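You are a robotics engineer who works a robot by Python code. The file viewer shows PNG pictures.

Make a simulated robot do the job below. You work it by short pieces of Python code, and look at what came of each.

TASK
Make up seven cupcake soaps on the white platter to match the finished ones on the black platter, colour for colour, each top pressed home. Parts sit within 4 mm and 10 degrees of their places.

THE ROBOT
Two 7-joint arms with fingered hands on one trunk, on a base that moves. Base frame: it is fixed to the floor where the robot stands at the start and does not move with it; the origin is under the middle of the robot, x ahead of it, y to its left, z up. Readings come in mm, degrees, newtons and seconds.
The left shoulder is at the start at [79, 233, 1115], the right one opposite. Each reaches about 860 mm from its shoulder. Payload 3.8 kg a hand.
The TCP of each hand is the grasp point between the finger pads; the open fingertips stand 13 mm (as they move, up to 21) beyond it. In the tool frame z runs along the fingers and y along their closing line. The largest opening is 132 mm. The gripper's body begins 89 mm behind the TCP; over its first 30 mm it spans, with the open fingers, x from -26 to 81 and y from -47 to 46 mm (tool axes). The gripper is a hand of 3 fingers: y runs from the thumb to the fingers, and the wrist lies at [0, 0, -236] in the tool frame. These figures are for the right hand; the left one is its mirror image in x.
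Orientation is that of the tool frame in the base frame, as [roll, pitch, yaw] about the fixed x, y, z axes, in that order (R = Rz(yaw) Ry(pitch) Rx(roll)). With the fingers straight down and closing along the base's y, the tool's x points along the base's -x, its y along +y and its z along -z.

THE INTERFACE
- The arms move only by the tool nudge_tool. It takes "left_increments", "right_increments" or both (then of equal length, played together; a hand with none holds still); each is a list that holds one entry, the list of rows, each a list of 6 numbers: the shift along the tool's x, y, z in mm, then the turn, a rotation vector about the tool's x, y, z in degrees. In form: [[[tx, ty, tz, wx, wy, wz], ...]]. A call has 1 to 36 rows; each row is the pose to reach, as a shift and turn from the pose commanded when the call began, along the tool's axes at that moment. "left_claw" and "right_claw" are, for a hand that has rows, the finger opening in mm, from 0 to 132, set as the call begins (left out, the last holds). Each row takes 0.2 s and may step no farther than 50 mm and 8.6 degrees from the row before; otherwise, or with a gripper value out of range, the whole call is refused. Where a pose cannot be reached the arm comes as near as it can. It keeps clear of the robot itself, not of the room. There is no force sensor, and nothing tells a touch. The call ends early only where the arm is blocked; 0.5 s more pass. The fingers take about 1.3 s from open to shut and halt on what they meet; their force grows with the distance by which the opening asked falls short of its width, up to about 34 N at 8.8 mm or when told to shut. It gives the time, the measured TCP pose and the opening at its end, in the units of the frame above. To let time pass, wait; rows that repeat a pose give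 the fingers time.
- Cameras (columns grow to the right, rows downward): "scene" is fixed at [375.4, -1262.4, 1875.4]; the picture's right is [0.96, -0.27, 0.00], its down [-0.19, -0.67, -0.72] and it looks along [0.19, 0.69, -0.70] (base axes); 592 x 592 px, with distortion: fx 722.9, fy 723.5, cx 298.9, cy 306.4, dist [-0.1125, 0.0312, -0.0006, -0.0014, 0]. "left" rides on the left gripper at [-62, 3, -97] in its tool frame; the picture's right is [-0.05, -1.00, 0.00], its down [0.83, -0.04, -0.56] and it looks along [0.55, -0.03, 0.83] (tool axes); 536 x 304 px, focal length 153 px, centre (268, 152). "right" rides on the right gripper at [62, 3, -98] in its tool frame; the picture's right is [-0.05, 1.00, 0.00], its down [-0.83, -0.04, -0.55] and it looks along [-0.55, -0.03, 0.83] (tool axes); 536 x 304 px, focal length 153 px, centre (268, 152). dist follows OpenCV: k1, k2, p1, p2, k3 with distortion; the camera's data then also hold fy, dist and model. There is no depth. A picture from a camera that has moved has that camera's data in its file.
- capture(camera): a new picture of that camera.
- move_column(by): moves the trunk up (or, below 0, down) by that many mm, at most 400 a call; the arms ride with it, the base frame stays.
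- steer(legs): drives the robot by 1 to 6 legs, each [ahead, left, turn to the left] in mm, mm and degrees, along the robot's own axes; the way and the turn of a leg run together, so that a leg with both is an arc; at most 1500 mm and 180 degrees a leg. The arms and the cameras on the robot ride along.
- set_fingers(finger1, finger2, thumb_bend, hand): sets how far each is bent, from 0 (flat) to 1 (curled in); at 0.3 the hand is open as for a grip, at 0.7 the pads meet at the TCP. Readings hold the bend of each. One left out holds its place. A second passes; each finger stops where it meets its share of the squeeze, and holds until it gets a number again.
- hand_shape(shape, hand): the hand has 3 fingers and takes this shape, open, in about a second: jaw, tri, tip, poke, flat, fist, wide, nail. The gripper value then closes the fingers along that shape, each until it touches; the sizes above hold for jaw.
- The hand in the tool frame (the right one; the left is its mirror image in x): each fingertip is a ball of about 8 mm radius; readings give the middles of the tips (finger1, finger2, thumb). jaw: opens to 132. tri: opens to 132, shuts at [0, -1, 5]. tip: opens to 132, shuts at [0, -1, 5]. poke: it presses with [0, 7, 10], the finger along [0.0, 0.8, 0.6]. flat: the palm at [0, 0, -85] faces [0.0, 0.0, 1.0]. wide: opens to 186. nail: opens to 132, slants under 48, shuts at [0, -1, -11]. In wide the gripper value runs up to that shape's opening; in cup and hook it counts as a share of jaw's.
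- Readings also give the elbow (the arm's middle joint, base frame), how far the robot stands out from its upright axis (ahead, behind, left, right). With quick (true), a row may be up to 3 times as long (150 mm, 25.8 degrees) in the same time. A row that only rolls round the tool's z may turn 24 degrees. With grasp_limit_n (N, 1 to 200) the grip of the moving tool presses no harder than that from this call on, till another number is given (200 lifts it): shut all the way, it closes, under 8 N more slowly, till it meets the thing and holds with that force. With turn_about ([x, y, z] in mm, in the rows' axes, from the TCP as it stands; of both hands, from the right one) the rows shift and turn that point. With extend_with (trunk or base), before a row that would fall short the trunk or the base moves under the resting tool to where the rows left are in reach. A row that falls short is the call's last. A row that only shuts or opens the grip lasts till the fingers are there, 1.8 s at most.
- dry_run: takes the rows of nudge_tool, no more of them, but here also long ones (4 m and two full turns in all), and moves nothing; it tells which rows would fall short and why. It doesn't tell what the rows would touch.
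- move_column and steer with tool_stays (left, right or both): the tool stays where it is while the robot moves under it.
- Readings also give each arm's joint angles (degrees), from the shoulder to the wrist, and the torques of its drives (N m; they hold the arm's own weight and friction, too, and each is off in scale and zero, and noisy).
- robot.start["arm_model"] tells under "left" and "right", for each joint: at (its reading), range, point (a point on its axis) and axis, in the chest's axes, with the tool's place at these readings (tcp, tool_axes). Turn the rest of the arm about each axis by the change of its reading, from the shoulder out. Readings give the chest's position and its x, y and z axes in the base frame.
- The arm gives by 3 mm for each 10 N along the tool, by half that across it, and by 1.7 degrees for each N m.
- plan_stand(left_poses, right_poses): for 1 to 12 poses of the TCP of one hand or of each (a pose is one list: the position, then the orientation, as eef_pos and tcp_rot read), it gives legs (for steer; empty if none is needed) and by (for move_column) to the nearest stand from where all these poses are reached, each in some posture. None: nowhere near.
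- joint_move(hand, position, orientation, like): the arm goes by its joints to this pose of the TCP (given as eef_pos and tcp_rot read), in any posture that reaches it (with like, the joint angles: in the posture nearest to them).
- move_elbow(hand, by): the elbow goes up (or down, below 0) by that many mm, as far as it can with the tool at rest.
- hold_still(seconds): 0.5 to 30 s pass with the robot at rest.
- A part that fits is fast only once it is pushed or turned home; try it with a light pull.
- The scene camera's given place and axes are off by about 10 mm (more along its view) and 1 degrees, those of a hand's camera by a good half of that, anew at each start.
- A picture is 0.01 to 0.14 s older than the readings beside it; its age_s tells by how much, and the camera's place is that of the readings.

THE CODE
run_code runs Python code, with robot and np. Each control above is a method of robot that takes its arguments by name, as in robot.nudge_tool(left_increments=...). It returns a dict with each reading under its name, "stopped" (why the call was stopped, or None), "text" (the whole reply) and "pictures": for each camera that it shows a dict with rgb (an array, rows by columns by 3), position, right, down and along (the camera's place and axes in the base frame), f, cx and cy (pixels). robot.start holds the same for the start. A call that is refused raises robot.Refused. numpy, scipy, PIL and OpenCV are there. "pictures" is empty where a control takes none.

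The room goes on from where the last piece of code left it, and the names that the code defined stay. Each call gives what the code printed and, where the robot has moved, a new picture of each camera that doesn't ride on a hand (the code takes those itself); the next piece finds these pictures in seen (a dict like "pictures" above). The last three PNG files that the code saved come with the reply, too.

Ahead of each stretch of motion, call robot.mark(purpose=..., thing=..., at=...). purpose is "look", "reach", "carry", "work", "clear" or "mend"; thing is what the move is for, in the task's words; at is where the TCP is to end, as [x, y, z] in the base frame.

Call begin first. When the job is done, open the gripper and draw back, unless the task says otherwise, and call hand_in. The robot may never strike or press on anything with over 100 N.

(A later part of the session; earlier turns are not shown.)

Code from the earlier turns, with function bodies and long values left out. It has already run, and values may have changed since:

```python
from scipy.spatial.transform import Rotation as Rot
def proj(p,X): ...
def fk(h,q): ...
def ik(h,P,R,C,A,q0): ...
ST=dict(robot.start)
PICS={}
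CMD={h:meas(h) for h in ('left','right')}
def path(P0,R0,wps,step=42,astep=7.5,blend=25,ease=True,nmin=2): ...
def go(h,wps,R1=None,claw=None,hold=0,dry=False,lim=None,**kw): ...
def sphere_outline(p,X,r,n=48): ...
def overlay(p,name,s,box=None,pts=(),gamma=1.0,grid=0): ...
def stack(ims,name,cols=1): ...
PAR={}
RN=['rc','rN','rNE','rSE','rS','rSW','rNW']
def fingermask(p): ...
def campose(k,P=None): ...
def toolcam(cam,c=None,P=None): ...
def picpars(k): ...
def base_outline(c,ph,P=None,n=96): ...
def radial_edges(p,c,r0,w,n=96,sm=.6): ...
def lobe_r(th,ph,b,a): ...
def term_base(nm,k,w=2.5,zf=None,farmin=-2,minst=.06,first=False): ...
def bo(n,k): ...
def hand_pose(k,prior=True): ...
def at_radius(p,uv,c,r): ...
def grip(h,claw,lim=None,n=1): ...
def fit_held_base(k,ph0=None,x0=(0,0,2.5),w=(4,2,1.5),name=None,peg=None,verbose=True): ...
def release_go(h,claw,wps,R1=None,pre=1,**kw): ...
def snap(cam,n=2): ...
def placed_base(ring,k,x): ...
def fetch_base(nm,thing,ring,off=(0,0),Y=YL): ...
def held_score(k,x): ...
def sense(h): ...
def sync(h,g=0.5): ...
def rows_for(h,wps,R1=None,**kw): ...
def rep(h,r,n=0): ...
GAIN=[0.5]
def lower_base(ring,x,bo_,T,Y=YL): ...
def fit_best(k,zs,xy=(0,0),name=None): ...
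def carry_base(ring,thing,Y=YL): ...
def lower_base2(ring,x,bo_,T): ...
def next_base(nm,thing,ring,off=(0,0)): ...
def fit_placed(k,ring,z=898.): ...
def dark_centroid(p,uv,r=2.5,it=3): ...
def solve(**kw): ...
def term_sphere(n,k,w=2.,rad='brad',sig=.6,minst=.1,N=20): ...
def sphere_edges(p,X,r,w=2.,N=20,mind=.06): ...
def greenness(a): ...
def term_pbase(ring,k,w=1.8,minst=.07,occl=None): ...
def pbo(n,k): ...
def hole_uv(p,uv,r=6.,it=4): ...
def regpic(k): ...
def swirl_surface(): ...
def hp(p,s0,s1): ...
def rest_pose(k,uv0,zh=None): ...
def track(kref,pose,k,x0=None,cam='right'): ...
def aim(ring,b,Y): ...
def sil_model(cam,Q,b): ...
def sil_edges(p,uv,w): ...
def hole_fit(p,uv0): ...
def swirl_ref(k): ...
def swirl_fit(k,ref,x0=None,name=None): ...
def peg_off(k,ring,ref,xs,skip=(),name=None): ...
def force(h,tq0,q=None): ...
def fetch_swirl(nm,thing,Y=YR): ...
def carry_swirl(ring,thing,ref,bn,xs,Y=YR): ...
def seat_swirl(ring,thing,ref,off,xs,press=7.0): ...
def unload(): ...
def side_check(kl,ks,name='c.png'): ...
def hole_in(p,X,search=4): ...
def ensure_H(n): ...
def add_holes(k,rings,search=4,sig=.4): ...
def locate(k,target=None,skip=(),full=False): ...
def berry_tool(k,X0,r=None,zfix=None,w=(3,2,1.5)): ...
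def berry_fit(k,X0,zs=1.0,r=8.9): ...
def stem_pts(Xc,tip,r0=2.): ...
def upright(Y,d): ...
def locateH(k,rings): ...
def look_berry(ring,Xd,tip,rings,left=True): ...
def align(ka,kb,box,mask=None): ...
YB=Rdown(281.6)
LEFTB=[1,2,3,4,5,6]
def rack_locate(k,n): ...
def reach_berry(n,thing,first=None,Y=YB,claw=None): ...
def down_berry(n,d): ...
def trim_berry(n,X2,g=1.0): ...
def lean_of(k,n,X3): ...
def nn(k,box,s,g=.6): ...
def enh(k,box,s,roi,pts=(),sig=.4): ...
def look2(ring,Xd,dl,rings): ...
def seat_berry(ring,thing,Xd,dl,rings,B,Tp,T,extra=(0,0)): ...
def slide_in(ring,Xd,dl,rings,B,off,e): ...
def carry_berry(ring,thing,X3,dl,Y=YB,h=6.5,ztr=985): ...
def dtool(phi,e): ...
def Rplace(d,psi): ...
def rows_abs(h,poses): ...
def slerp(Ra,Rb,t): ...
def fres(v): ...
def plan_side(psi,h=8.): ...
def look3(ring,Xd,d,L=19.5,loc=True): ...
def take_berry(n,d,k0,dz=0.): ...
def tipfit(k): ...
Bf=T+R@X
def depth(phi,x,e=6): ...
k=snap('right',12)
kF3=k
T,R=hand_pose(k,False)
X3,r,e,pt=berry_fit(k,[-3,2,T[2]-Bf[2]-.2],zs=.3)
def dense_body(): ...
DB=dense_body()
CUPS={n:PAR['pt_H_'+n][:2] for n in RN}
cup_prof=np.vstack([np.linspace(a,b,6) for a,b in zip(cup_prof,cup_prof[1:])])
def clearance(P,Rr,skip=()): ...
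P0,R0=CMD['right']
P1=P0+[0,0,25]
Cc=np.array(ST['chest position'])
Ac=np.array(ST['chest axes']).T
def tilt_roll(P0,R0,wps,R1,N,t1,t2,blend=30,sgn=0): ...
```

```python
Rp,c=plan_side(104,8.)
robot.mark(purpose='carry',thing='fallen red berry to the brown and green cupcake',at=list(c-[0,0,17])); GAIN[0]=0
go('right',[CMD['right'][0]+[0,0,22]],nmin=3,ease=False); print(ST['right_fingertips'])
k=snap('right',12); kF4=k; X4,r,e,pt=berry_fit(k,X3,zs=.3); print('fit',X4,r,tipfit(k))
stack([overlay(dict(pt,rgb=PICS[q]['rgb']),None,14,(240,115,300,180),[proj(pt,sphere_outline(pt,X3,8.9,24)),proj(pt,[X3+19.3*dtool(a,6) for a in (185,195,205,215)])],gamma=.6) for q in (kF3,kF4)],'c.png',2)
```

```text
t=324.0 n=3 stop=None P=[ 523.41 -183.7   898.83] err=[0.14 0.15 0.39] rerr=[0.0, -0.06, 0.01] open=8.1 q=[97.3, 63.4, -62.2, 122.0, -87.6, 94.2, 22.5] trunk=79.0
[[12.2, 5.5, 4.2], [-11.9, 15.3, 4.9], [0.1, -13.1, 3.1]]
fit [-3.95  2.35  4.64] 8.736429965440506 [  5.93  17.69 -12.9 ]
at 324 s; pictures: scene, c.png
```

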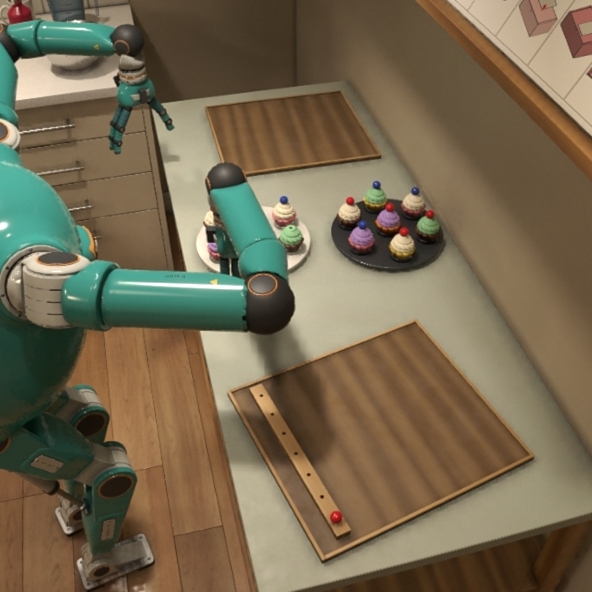

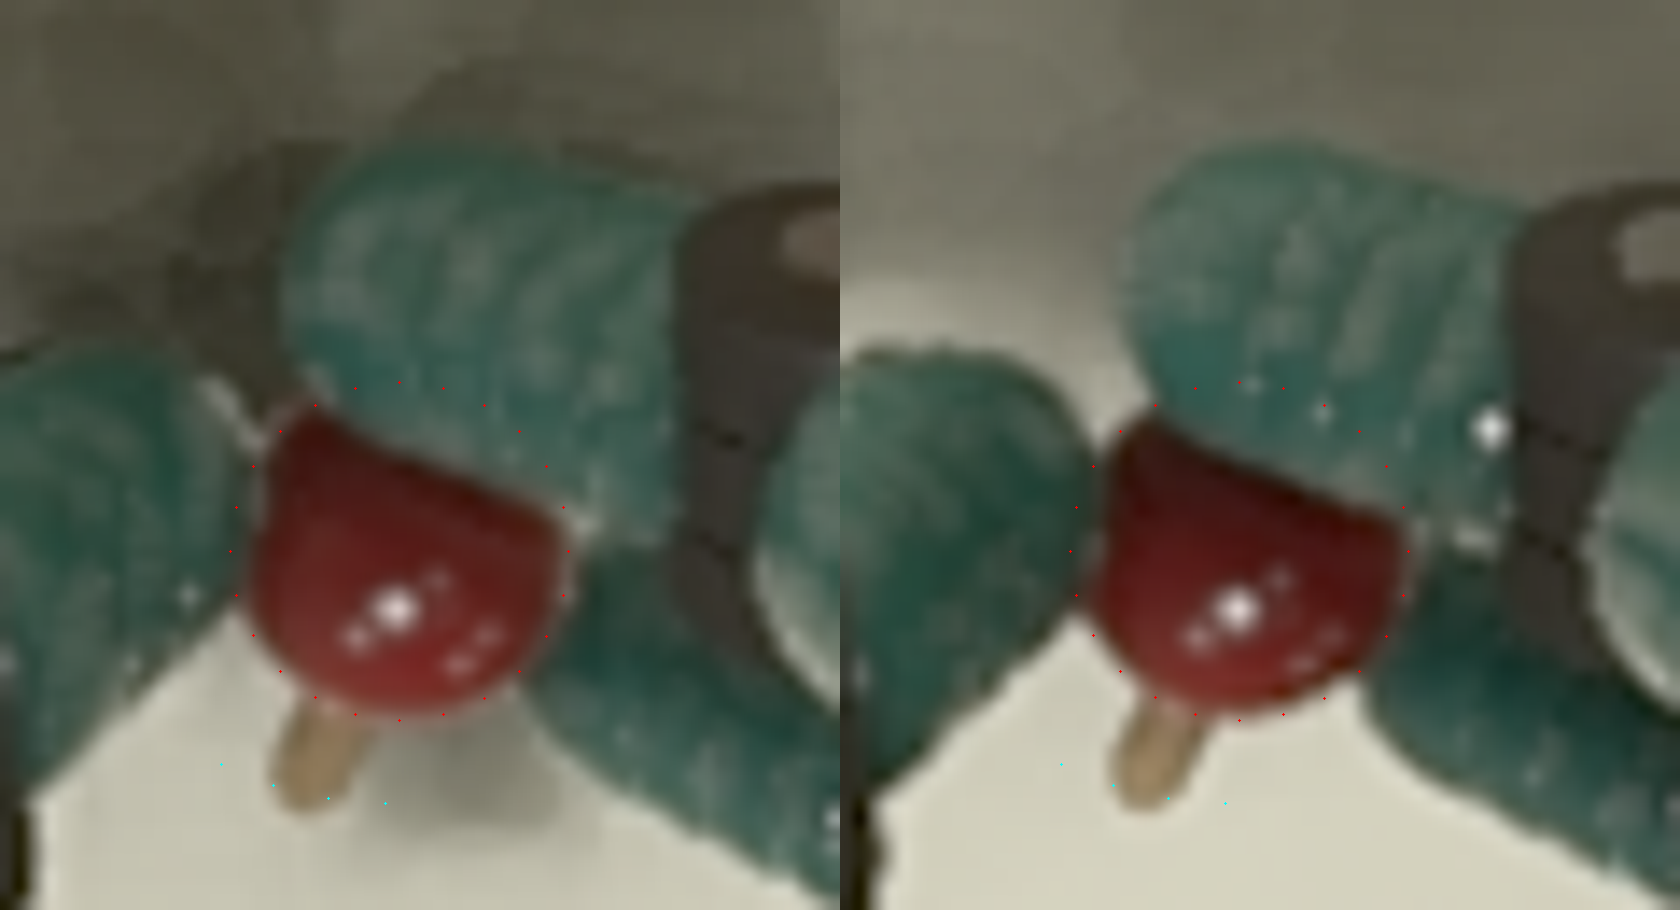

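```python
dS=dtool(199,8); X3=X4.copy(); Rp,c=plan_side(104,8.); P1,R0=CMD['right']
wps=[np.r_[P1[:2]+[6,-14],945],[630,-205,965],[c[0],c[1]-40,970],[c[0],c[1]-5,968],c]
poses,ms,angs=tilt_roll(P1,R0,wps,Rp,33,(.05,.9),(0,.92),blend=22,sgn=1); print(ms,angs,min(clearance(P,Rr,('rSE',)) for P,Rr in poses))
def run_poses(ps,gain,**kw):
    rows=rows_abs('right',ps); t=robot.dry_run(right_increments=[rows])['text']; assert 'every row is in reach' in t,t
    GAIN[0]=gain; r=robot.nudge_tool(right_increments=[rows],**kw); ST.update(r); CMD['right']=(ps[-1][0].copy(),ps[-1][1]); rep('right',r,len(rows)); print('elbow',ST['right_elbow'])
run_poses(poses[:16],0)
k=snap('right',6); X5,r,e,pt=berry_fit(k,X4,zs=.3); print('mid',X5,ST['right_fingertips'])
assert ST['right_opening']>5 and np.linalg.norm(X5-X4)<1.3
run_poses(poses[16:],.4)
assert ST['right_opening']>5
kd,kl,Xd,B,Tp,T=look3('rSE',X4,dS)
overlay(PICS[kd],'c.png',3,gamma=.7);
```

```text
8.15683875741458 [ 82.23 220.23] (26, 'rS')
t=327.8 n=16 stop=None P=[ 615.28 -204.5   961.62] err=[ 1.03 -1.07 -0.24] rerr=[-0.0, 0.25, -0.21] open=6.9 q=[84.8, 84.2, -53.3, 102.7, -52.0, 65.8, 92.5] trunk=79.0
elbow [458.4, -584.8, 1117.8]
mid [-4.27  2.14  4.65] [[12.7, 4.3, 5.5], [-11.9, 15.3, 4.9], [0.1, -13.1, 3.1]]
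t=331.5 n=17 stop=None P=[663.68 -91.05 960.73] err=[ 0.13 -1.39  0.21] rerr=[0.13, -0.18, 0.35] open=6.9 q=[81.2, 64.4, -61.4, 79.2, -11.9, 56.2, 155.7] trunk=79.0
elbow [502.8, -516.5, 1040.3]
locate R215 [0.82, -0.22, 0.84] {}
R215 berry tool [-4.19  2.42  4.64] berry-H [ 1.09 -0.38 27.36] tip-H [ 1.02 -0.36  8.05] T-CMD [ 0.89  0.15 -0.05] stem dir [ 0.  0. -1.] open 6.9
at 332 s; pictures: scene, a.png, b.png, c.png
```

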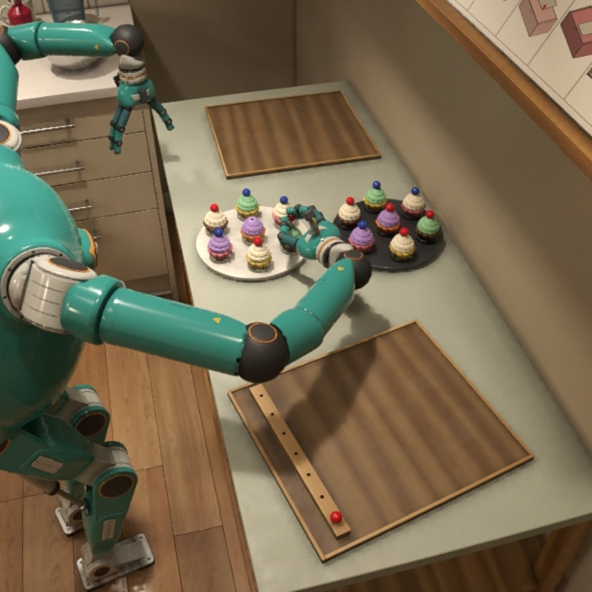

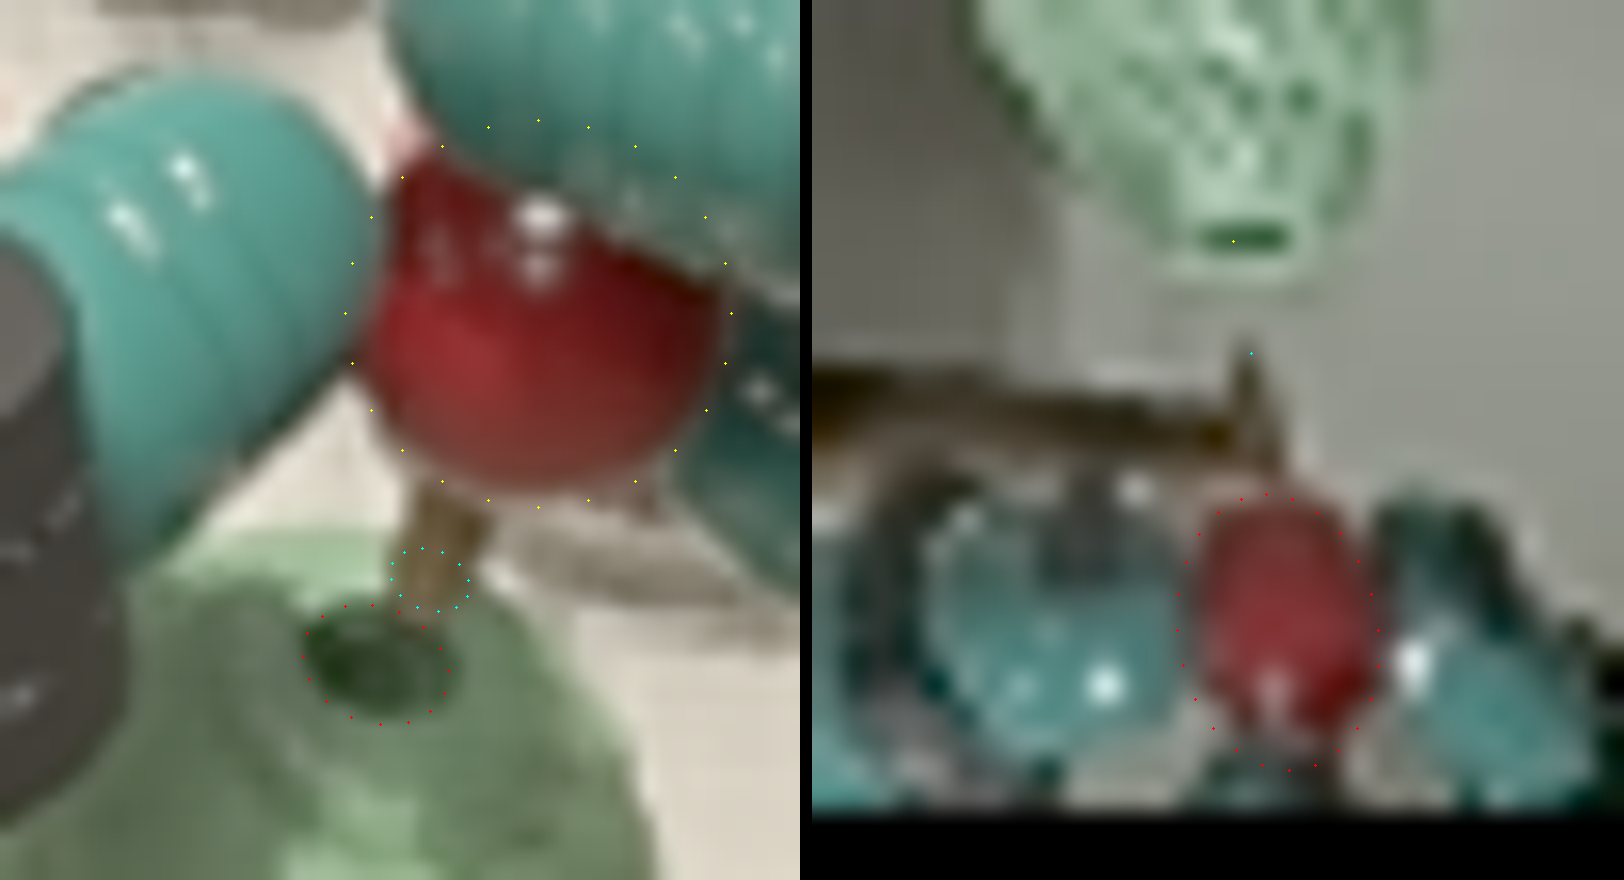

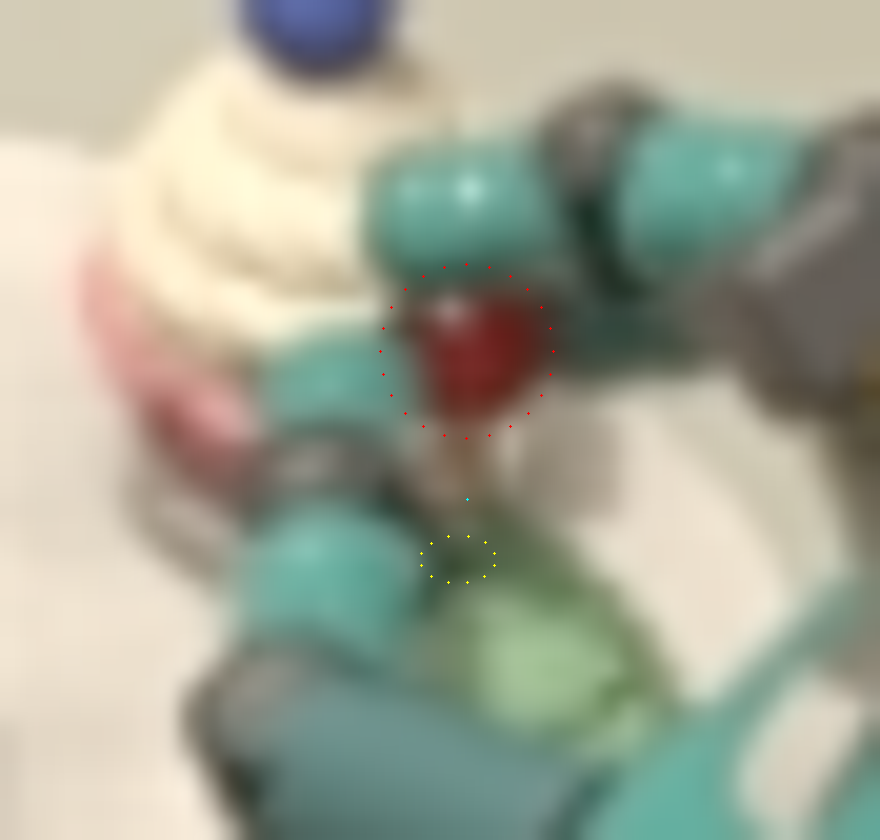

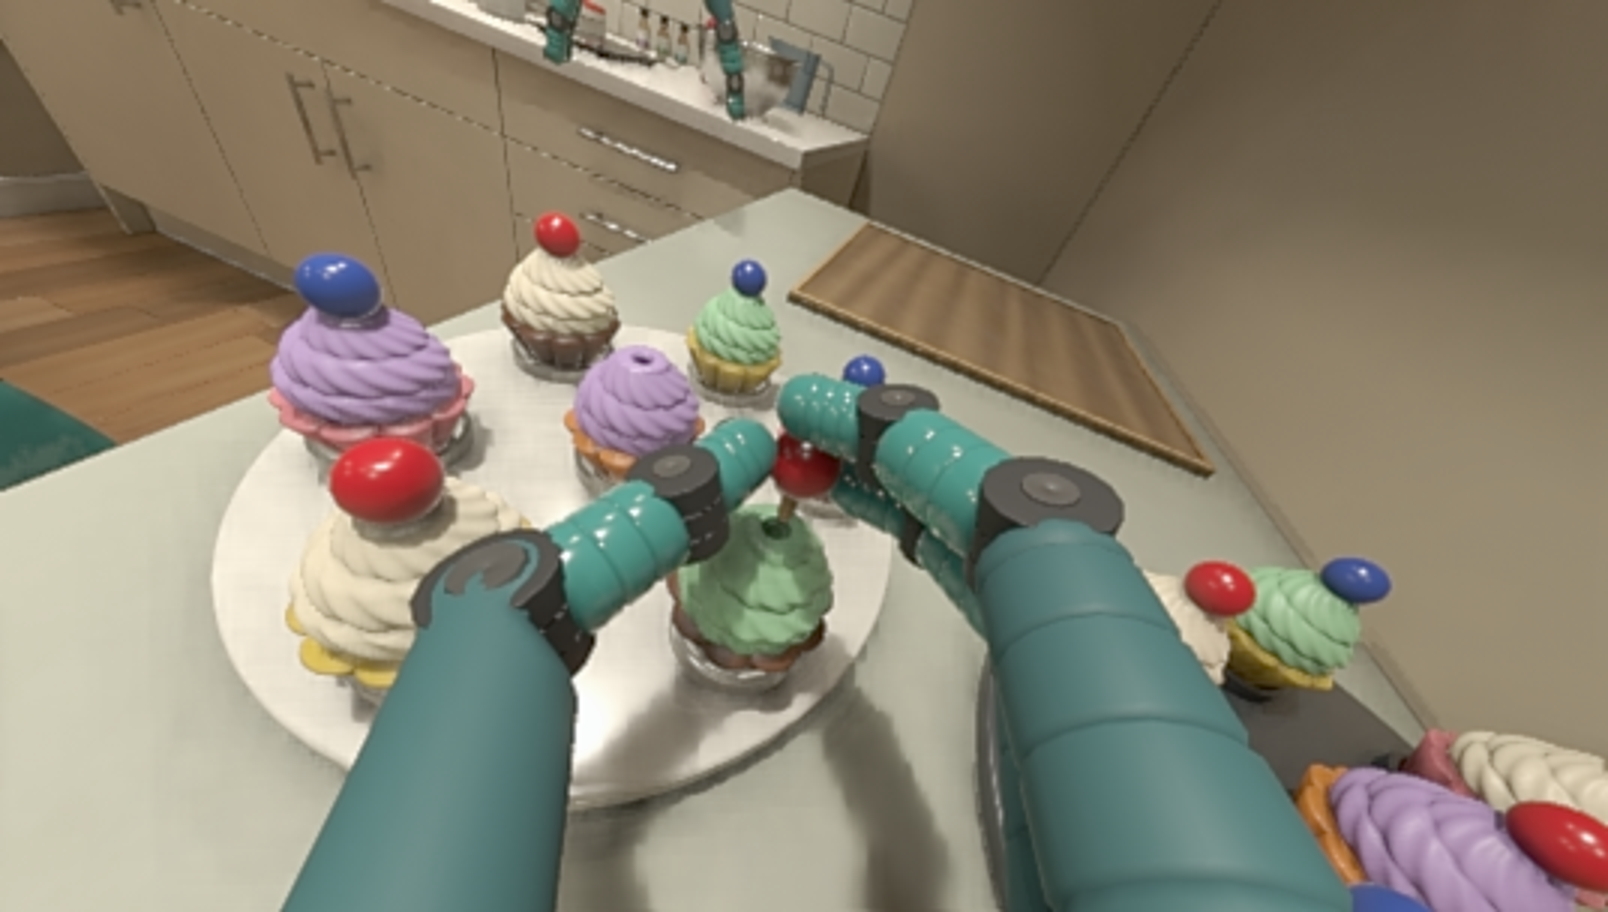

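```python
robot.mark(purpose='work',thing='red berry into the green top',at=list(T+[-.5,.4,-17])); GAIN[0]=0
go('right',[CMD['right'][0]+[-.2,.4,-6.5]],nmin=2,ease=False)
kd,kl,Xd,B,Tp,T=look3('rSE',X4,dS)
```

```text
t=332.2 n=2 stop=None P=[663.34 -90.08 952.65] err=[-0.07 -0.27 -1.45] rerr=[0.02, 0.04, 0.01] open=7.4 q=[80.6, 64.0, -61.5, 78.9, -11.9, 56.2, 155.0] trunk=79.0
locate R218 [0.56, -0.39, -0.04] {}
R218 berry tool [-4.11  2.4   4.64] berry-H [ 0.33 -0.09 19.93] tip-H [ 0.29 -0.06  0.56] T-CMD [ 0.39  0.04 -1.04] stem dir [ 0.  0. -1.] open 7.4
at 332 s; pictures: scene, a.png, b.png
```

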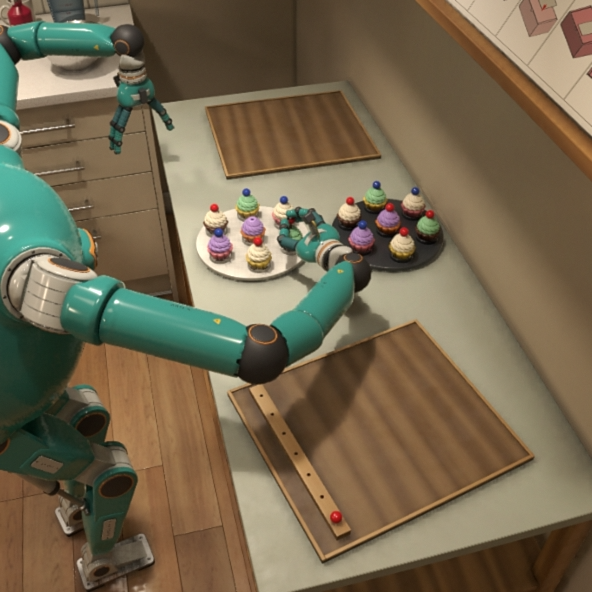

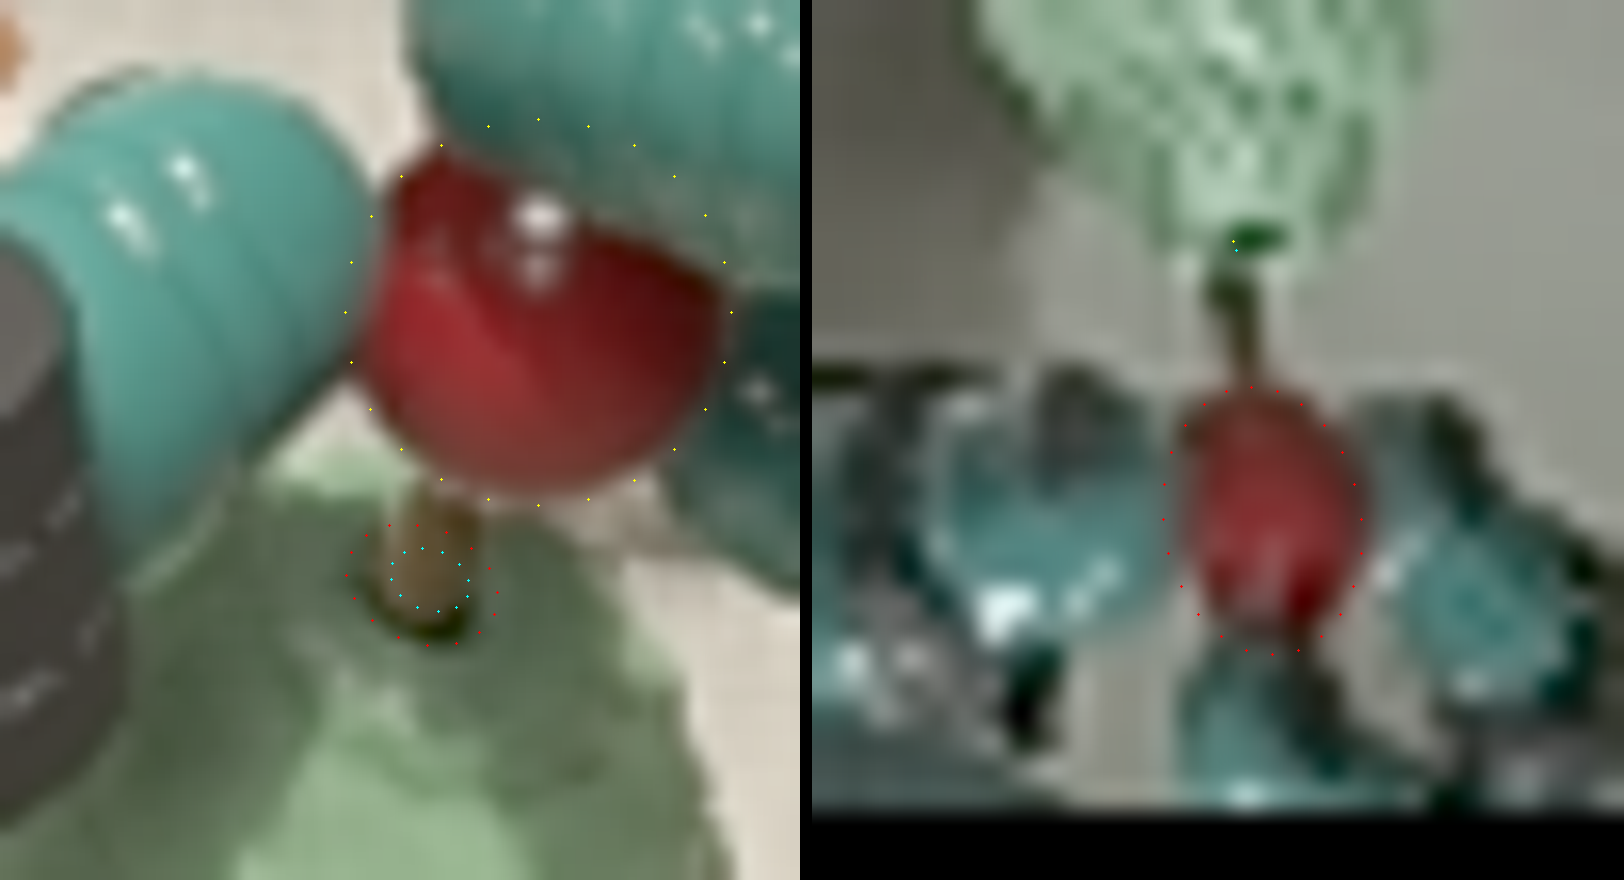

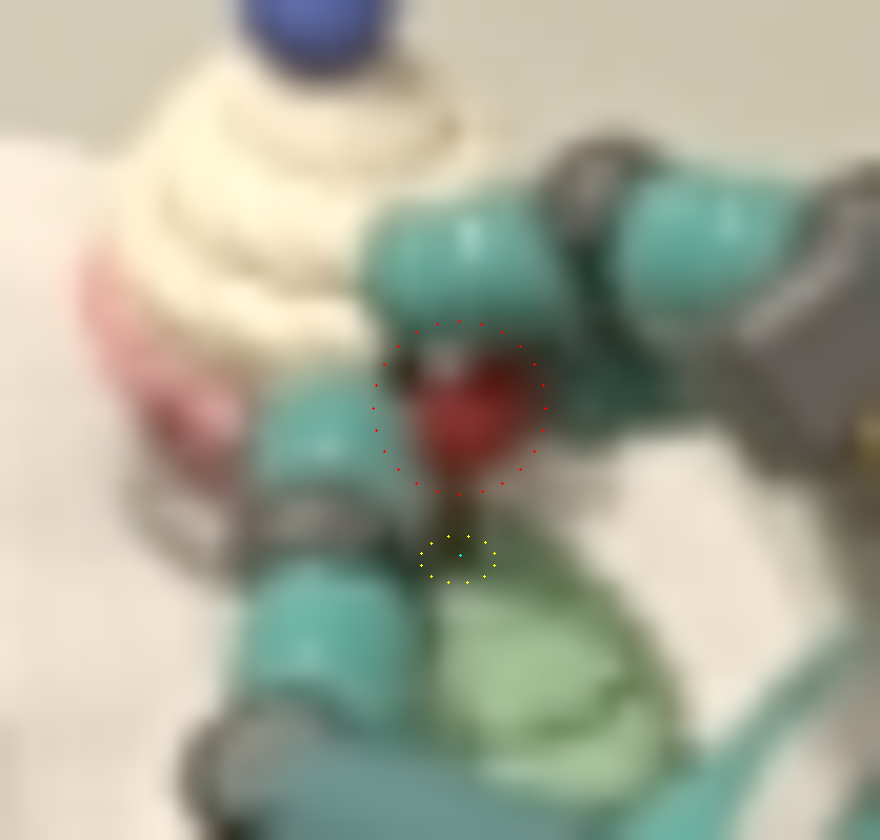

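```python
tq=np.array(ST['right_joint torques']); P0=CMD['right'][0]
go('right',[P0+[.2,.2,-9.7]],nmin=4,ease=False); print('F',force('right',tq))
kd,kl,Xd,B,Tp,T=look3('rSE',X4,dS)
```

```text
t=333.3 n=4 stop=None P=[663.9  -90.44 943.63] err=[ 0.3  -0.83 -0.77] rerr=[-0.01, -0.11, -0.05] open=7.4 q=[79.8, 63.3, -61.6, 78.2, -12.0, 56.3, 153.9] trunk=79.0
F [ 0.12 -0.28  0.36]
locate R221 [0.19, -0.84, 0.45] {}
R221 berry tool [-3.64  2.51  4.64] berry-H [ 0.23  0.19 11.34] tip-H [ 0.28  0.17 -8.5 ] T-CMD [ 0.16  0.06 -0.41] stem dir [ 0.  0. -1.] open 7.4
at 333 s; pictures: scene, a.png, b.png
```

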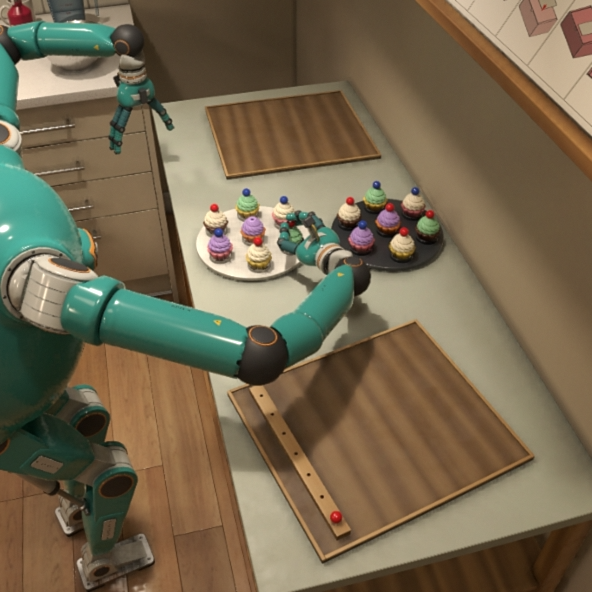

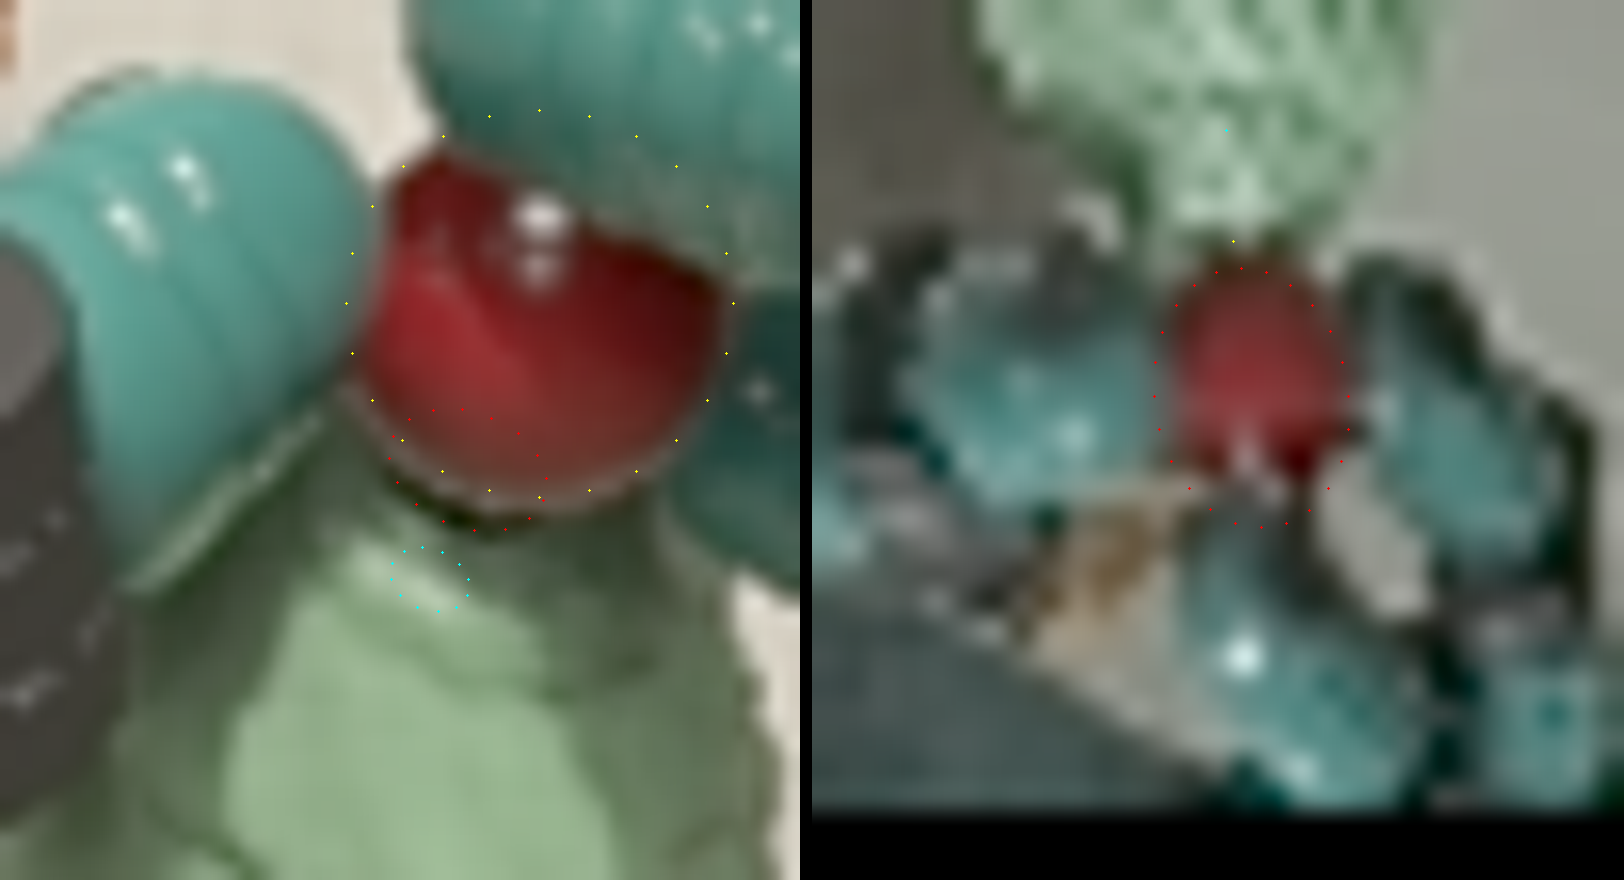

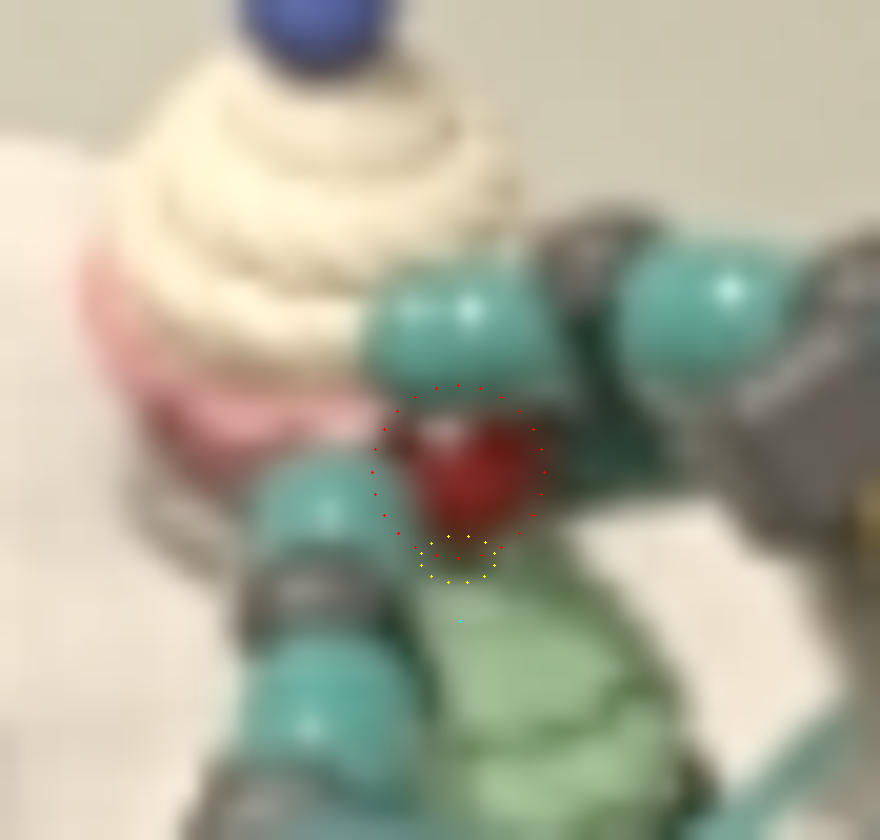

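```python
P0,R0=CMD['right']; GB=np.array([0,3.6,4.8]); b=PAR['pt_b6']; c=b-YB@GB
back=P0-R0[:,2]*48+[0,0,10]
wps=[back,[668,-225,992],np.r_[c[:2]+[14,70],975],np.r_[c[:2],920]]
poses,ms,angs=tilt_roll(P0,R0,wps,YB,29,(.075,.8),(.085,.92),blend=30,sgn=-1)
print(ms,angs,[clearance(P,Rr,('rSE',))[0] for P,Rr in poses],max(np.degrees(Rot.from_matrix(R0.T@Rr).magnitude()) for P,Rr in poses))
q=np.array(ST['right_joint angles']); qs=[]
for P,Rr in poses: q,err=ik('right',P,Rr,Cc,Ac,q); qs.append(q)
print(np.min(qs,0),np.max(qs,0))
poses=[(P0,R0)]*2+poses
print(robot.dry_run(right_increments=[rows_abs('right',poses)])['text'])
assert ms<8.55 and max(np.degrees(Rot.from_matrix(R0.T@Rr).magnitude()) for P,Rr in poses)<175
robot.mark(purpose='reach',thing='last red berry for the orange and purple cupcake',at=list(c))
run_poses(poses,.4,right_claw=32)
k=snap('right',6); rack_locate(k,6); T,R=hand_pose(k,False); d=b-R@GB-T; print('to grasp',d,'tilt',Rot.from_matrix(YB.T@R).as_rotvec(degrees=True))
kl=snap('left',8); overlay(PICS[kl],'b.png',8,(200,190,370,304),gamma=.65)
p=campose(k); overlay(p,'a.png',6,(190,60,350,220),[proj(p,sphere_outline(p,b,8.9,24))],gamma=.7);
```

```text
7.974903156981848 [  82.06 -158.05] [31, 42, 57, 73, 89, 101, 103, 102, 101, 101, 101, 102, 103, 102, 102, 102, 102, 102, 102, 102, 102, 102, 101, 99, 91, 77, 62, 51, 45] 163.48355005582494
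[ 72.89  64.07 -77.7   76.65 -65.2   58.13 -21.95] [ 80.9  124.25 -54.27  94.62 -10.77  86.69 153.5 ]
every row is in reach
right fingertips at the last pose, as now bent (base frame): [[566.0, -745.0, 916.0], [551.0, -723.0, 916.0], [581.0, -730.0, 917.0]]
t=340.7 n=31 stop=None P=[ 567.49 -731.79  919.52] err=[-1.7   0.9  -0.48] rerr=[0.24, 0.25, -0.29] open=33.1 q=[70.1, 123.5, -75.5, 81.0, -57.9, 72.4, -22.4] trunk=79.0
elbow [291.1, -652.8, 1233.1]
locate R224 [0.06, 0.1, -0.01, 0.0, -0.0, -0.0]
to grasp [  1.8   -1.01 -23.65] tilt [-0.2  -0.29  0.29]
at 341 s; pictures: scene, b.png, a.png
```

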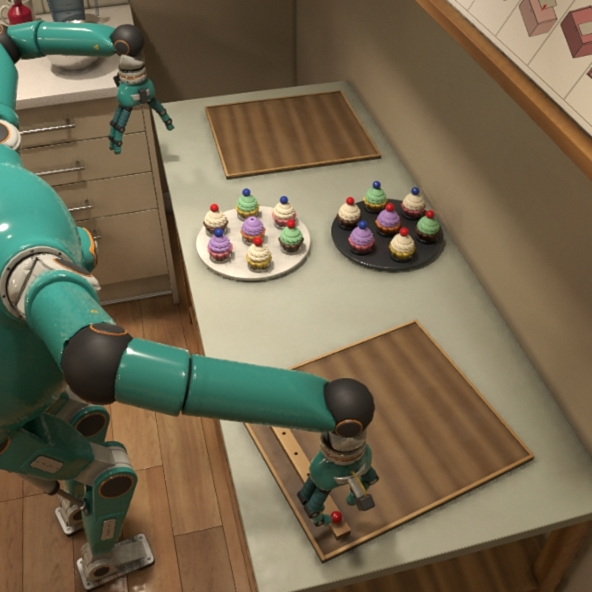

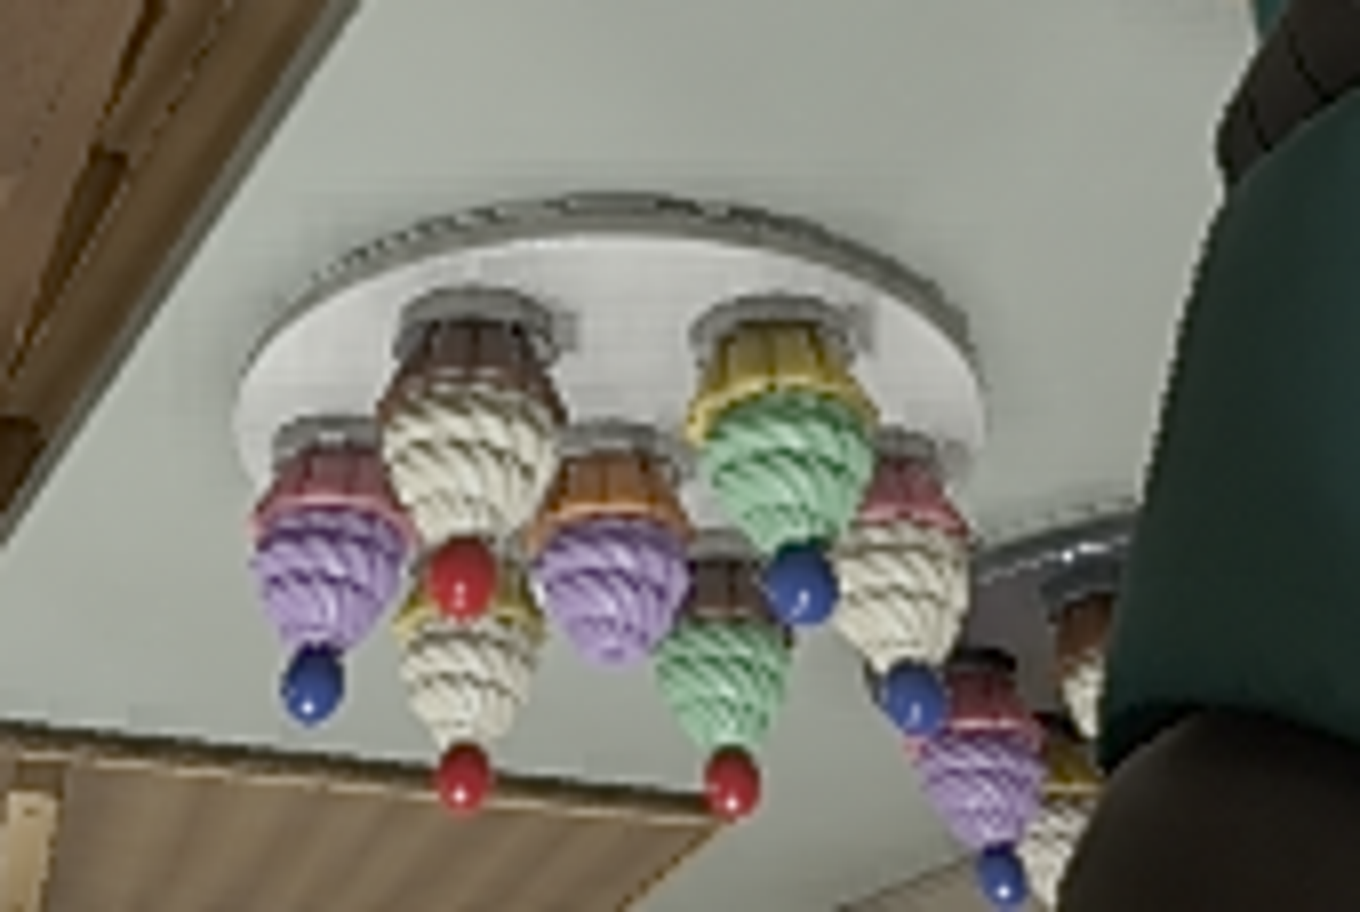

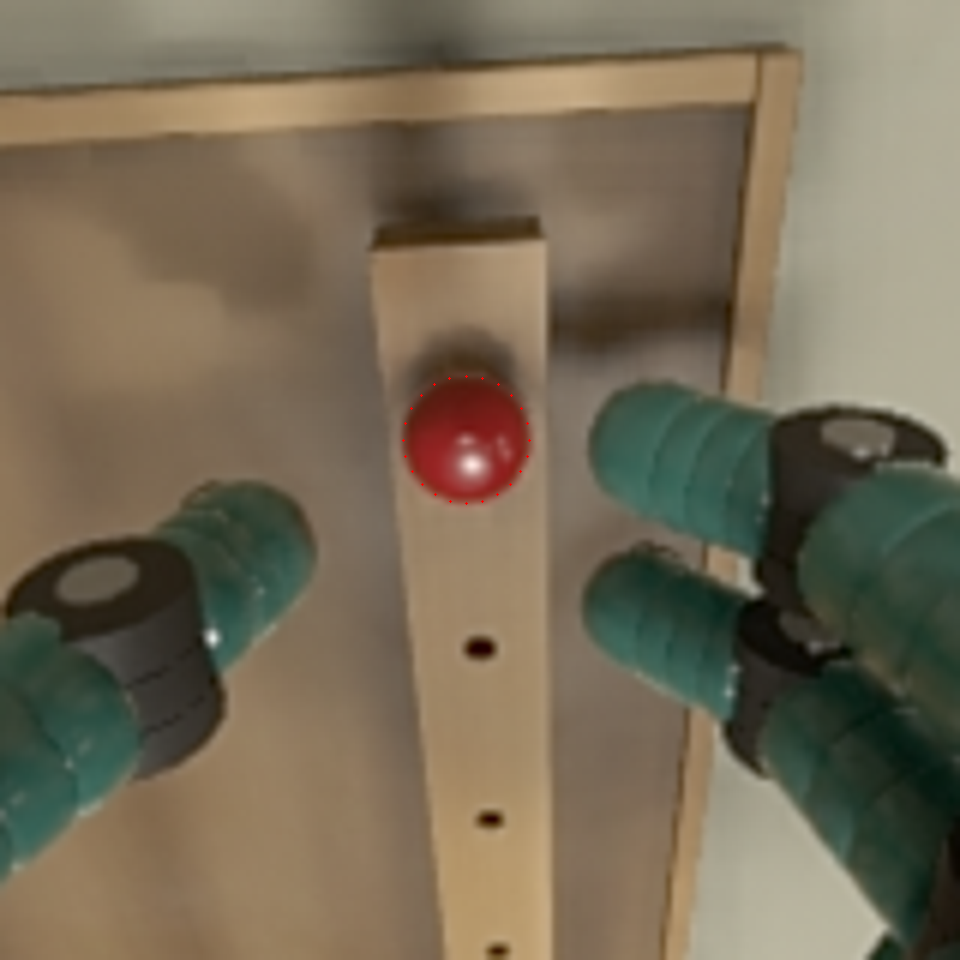

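```python
GB=np.array([-.7,3.6,4.6]); d=b-R@GB-T; e=T-CMD['right'][0]; print(e)
k,X2=down_berry(6,d+np.r_[.4*e[:2],.3*e[2]-.3]); print(ST['right_eef_pos'])
```

```text
[-1.1   0.61 -0.22]
t=341.8 n=3 stop=None P=[ 570.55 -734.07  896.04] err=[ 0.54 -0.29  0.44] rerr=[-0.12, -0.06, 0.02] open=33.1 q=[68.8, 121.8, -77.5, 81.0, -57.5, 68.7, -22.6] trunk=79.0
locate R226 [0.74, 0.94, 0.0, 0.04, -0.03, -0.0]
berry in tool [-0.7   3.9   5.46] [-0.66  3.84  5.44] 8.94 T [ 569.64 -733.35  896.6 ]
[570.4, -734.2, 895.3]
at 342 s; pictures: scene, a.png
```

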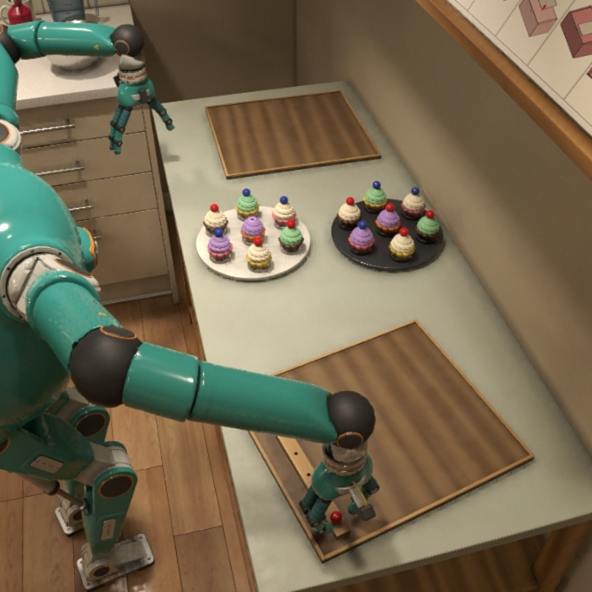

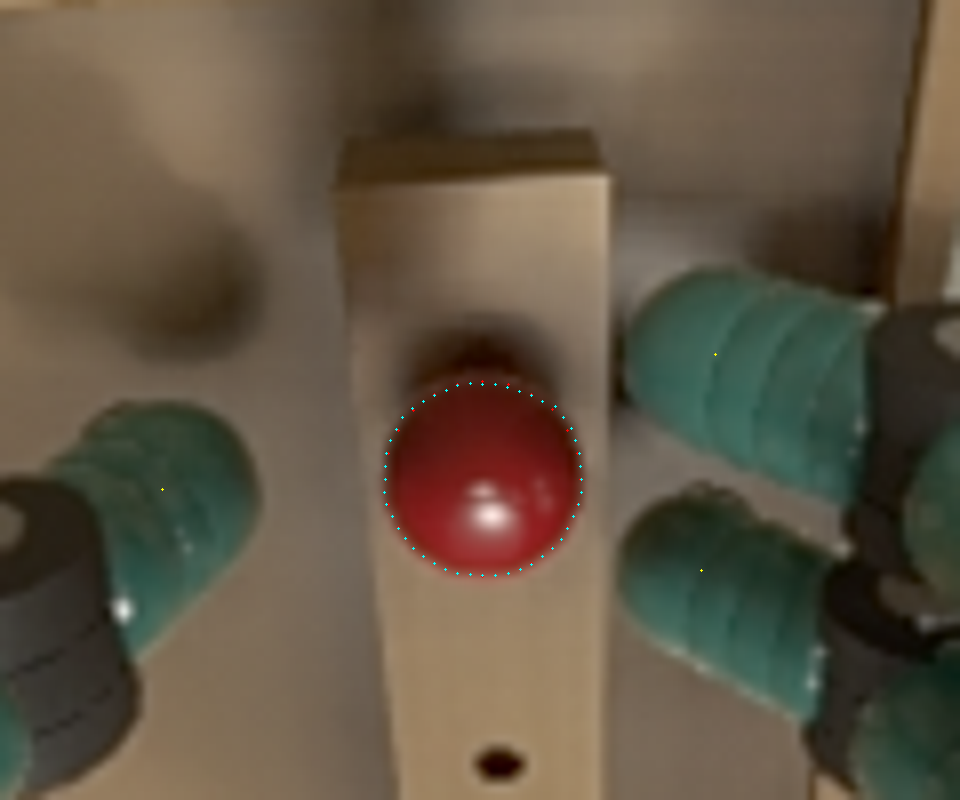

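```python
go('right',[CMD['right'][0]+[0,0,-.9]],nmin=1)
k=snap('right',4); rack_locate(k,6); T,R=hand_pose(k,False); X0=R.T@(b-T); X2,r,e,p=berry_fit(k,X0,zs=.3); print(X0,X2,hand_pose(k,True)[0][2]-b[2])
grip('right',0,7,n=2)
k=snap('right',12); kG=k; X3,r,e,pt=berry_fit(k,X2,zs=.3); y=tipfit(k); print('gripped',X3,r,y,(y[0]+y[1])/2-y[2])
overlay(pt,'a.png',14,(240,115,300,180),[proj(pt,sphere_outline(pt,X3,8.9,24)),proj(pt,PICS[k]['tips'])],gamma=.6);
```

```text
t=342.3 n=1 stop=None P=[ 569.73 -733.55  895.42] err=[-0.27  0.23  0.73] rerr=[0.05, -0.01, -0.08] open=33.1 q=[68.8, 121.7, -77.5, 81.0, -57.5, 68.6, -22.6] trunk=79.0
locate R227 [-0.01, 0.31, 0.0, 0.01, 0.0, -0.0]
[-0.63  3.99  4.47] [-0.64  3.99  4.45] 4.269403399117664
t=343.9 n=0 stop=None P=[ 569.06 -733.28  896.22] err=[-0.95  0.5   1.53] rerr=[-0.19, 0.17, 0.0] open=9.5 q=[68.7, 121.8, -77.4, 81.1, -57.6, 68.8, -22.5] trunk=79.0
[[11.0, 16.2, 5.9], [-11.6, 16.3, 5.6], [-0.8, -11.1, 3.6]] [0.65, 0.65, 0.68]
gripped [-0.47  5.22  4.45] 8.861860549063353 [16.98 17.86 -9.89] 27.301240223888534
at 344 s; pictures: scene, a.png
```

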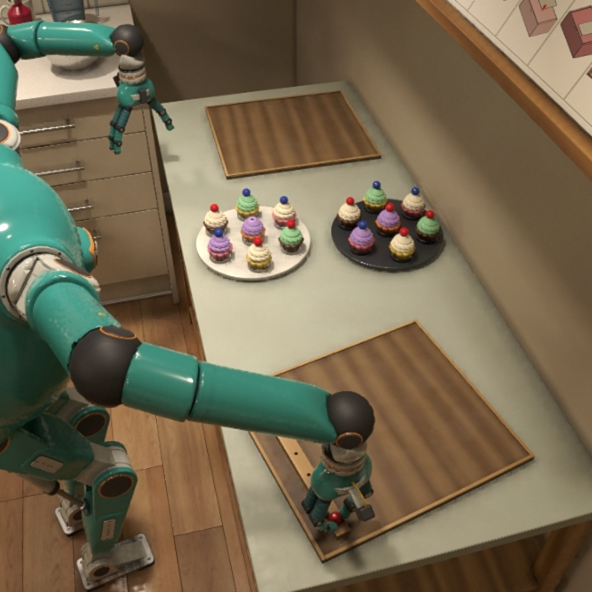

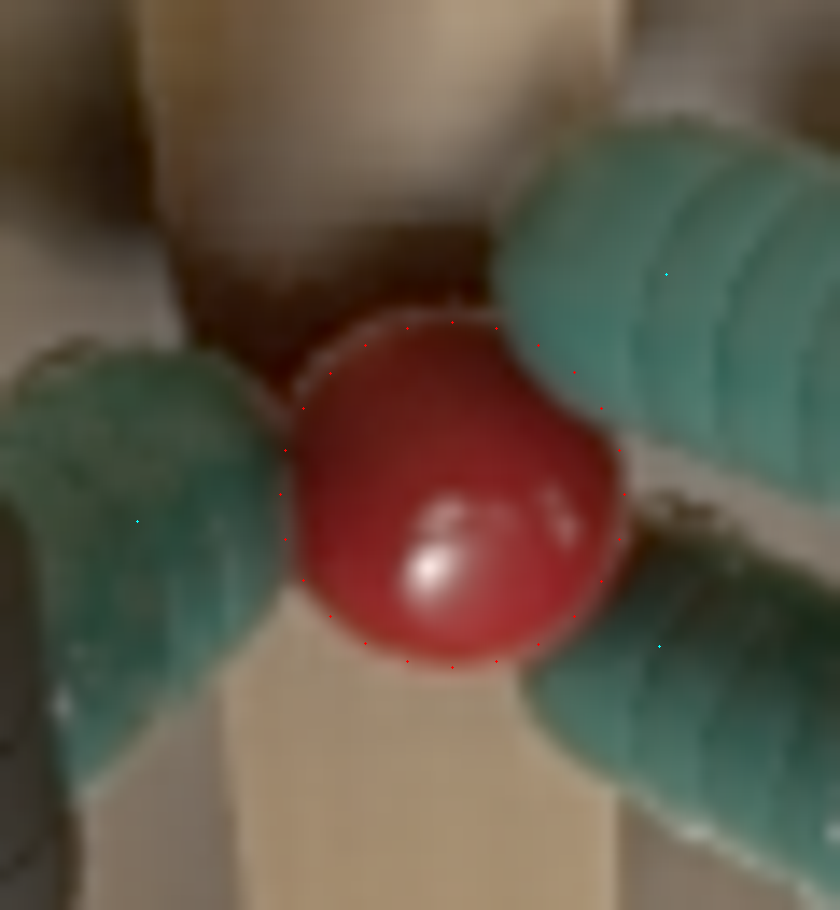

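```python
LEFTB.remove(6); H=PAR['pt_H_rc']
robot.mark(purpose='carry',thing='red berry for the orange and purple cupcake',at=list(H+[3,0,15])); P0,R0=CMD['right']; w=-R0@np.array([0,-.06,1.])
run_poses([(P0+w*s_,R0) for s_ in (2,5,10,16,22)],0); print(ST['right_fingertips'])
k=snap('right',12); kL=k; X4,r,e,pt=berry_fit(k,[0,3,5.],zs=.3); y=tipfit(k); print('lifted',X4,r,y,(y[0]+y[1])/2-y[2])
overlay(pt,'a.png',18,(245,112,295,165),[proj(pt,sphere_outline(pt,X4,8.9,24)),proj(pt,[X4+19.5*np.array([0,a,1]) for a in (0,-.07,-.14)])],gamma=.55);
```

```text
t=345.2 n=5 stop=None P=[ 568.4  -734.05  917.87] err=[-0.38  0.06  1.17] rerr=[-0.1, -0.02, 0.07] open=9.4 q=[69.1, 123.3, -75.2, 80.8, -57.6, 71.8, -22.6] trunk=79.0
elbow [291.0, -653.0, 1232.4]
[[11.9, 12.2, 4.6], [-12.6, 14.5, 5.3], [-0.2, -12.7, 4.9]]
lifted [-0.56  3.79  4.97] 9.124506827283861 [ 14.62  15.54 -12.5 ] 27.577864852299037
at 345 s; pictures: scene, a.png
```

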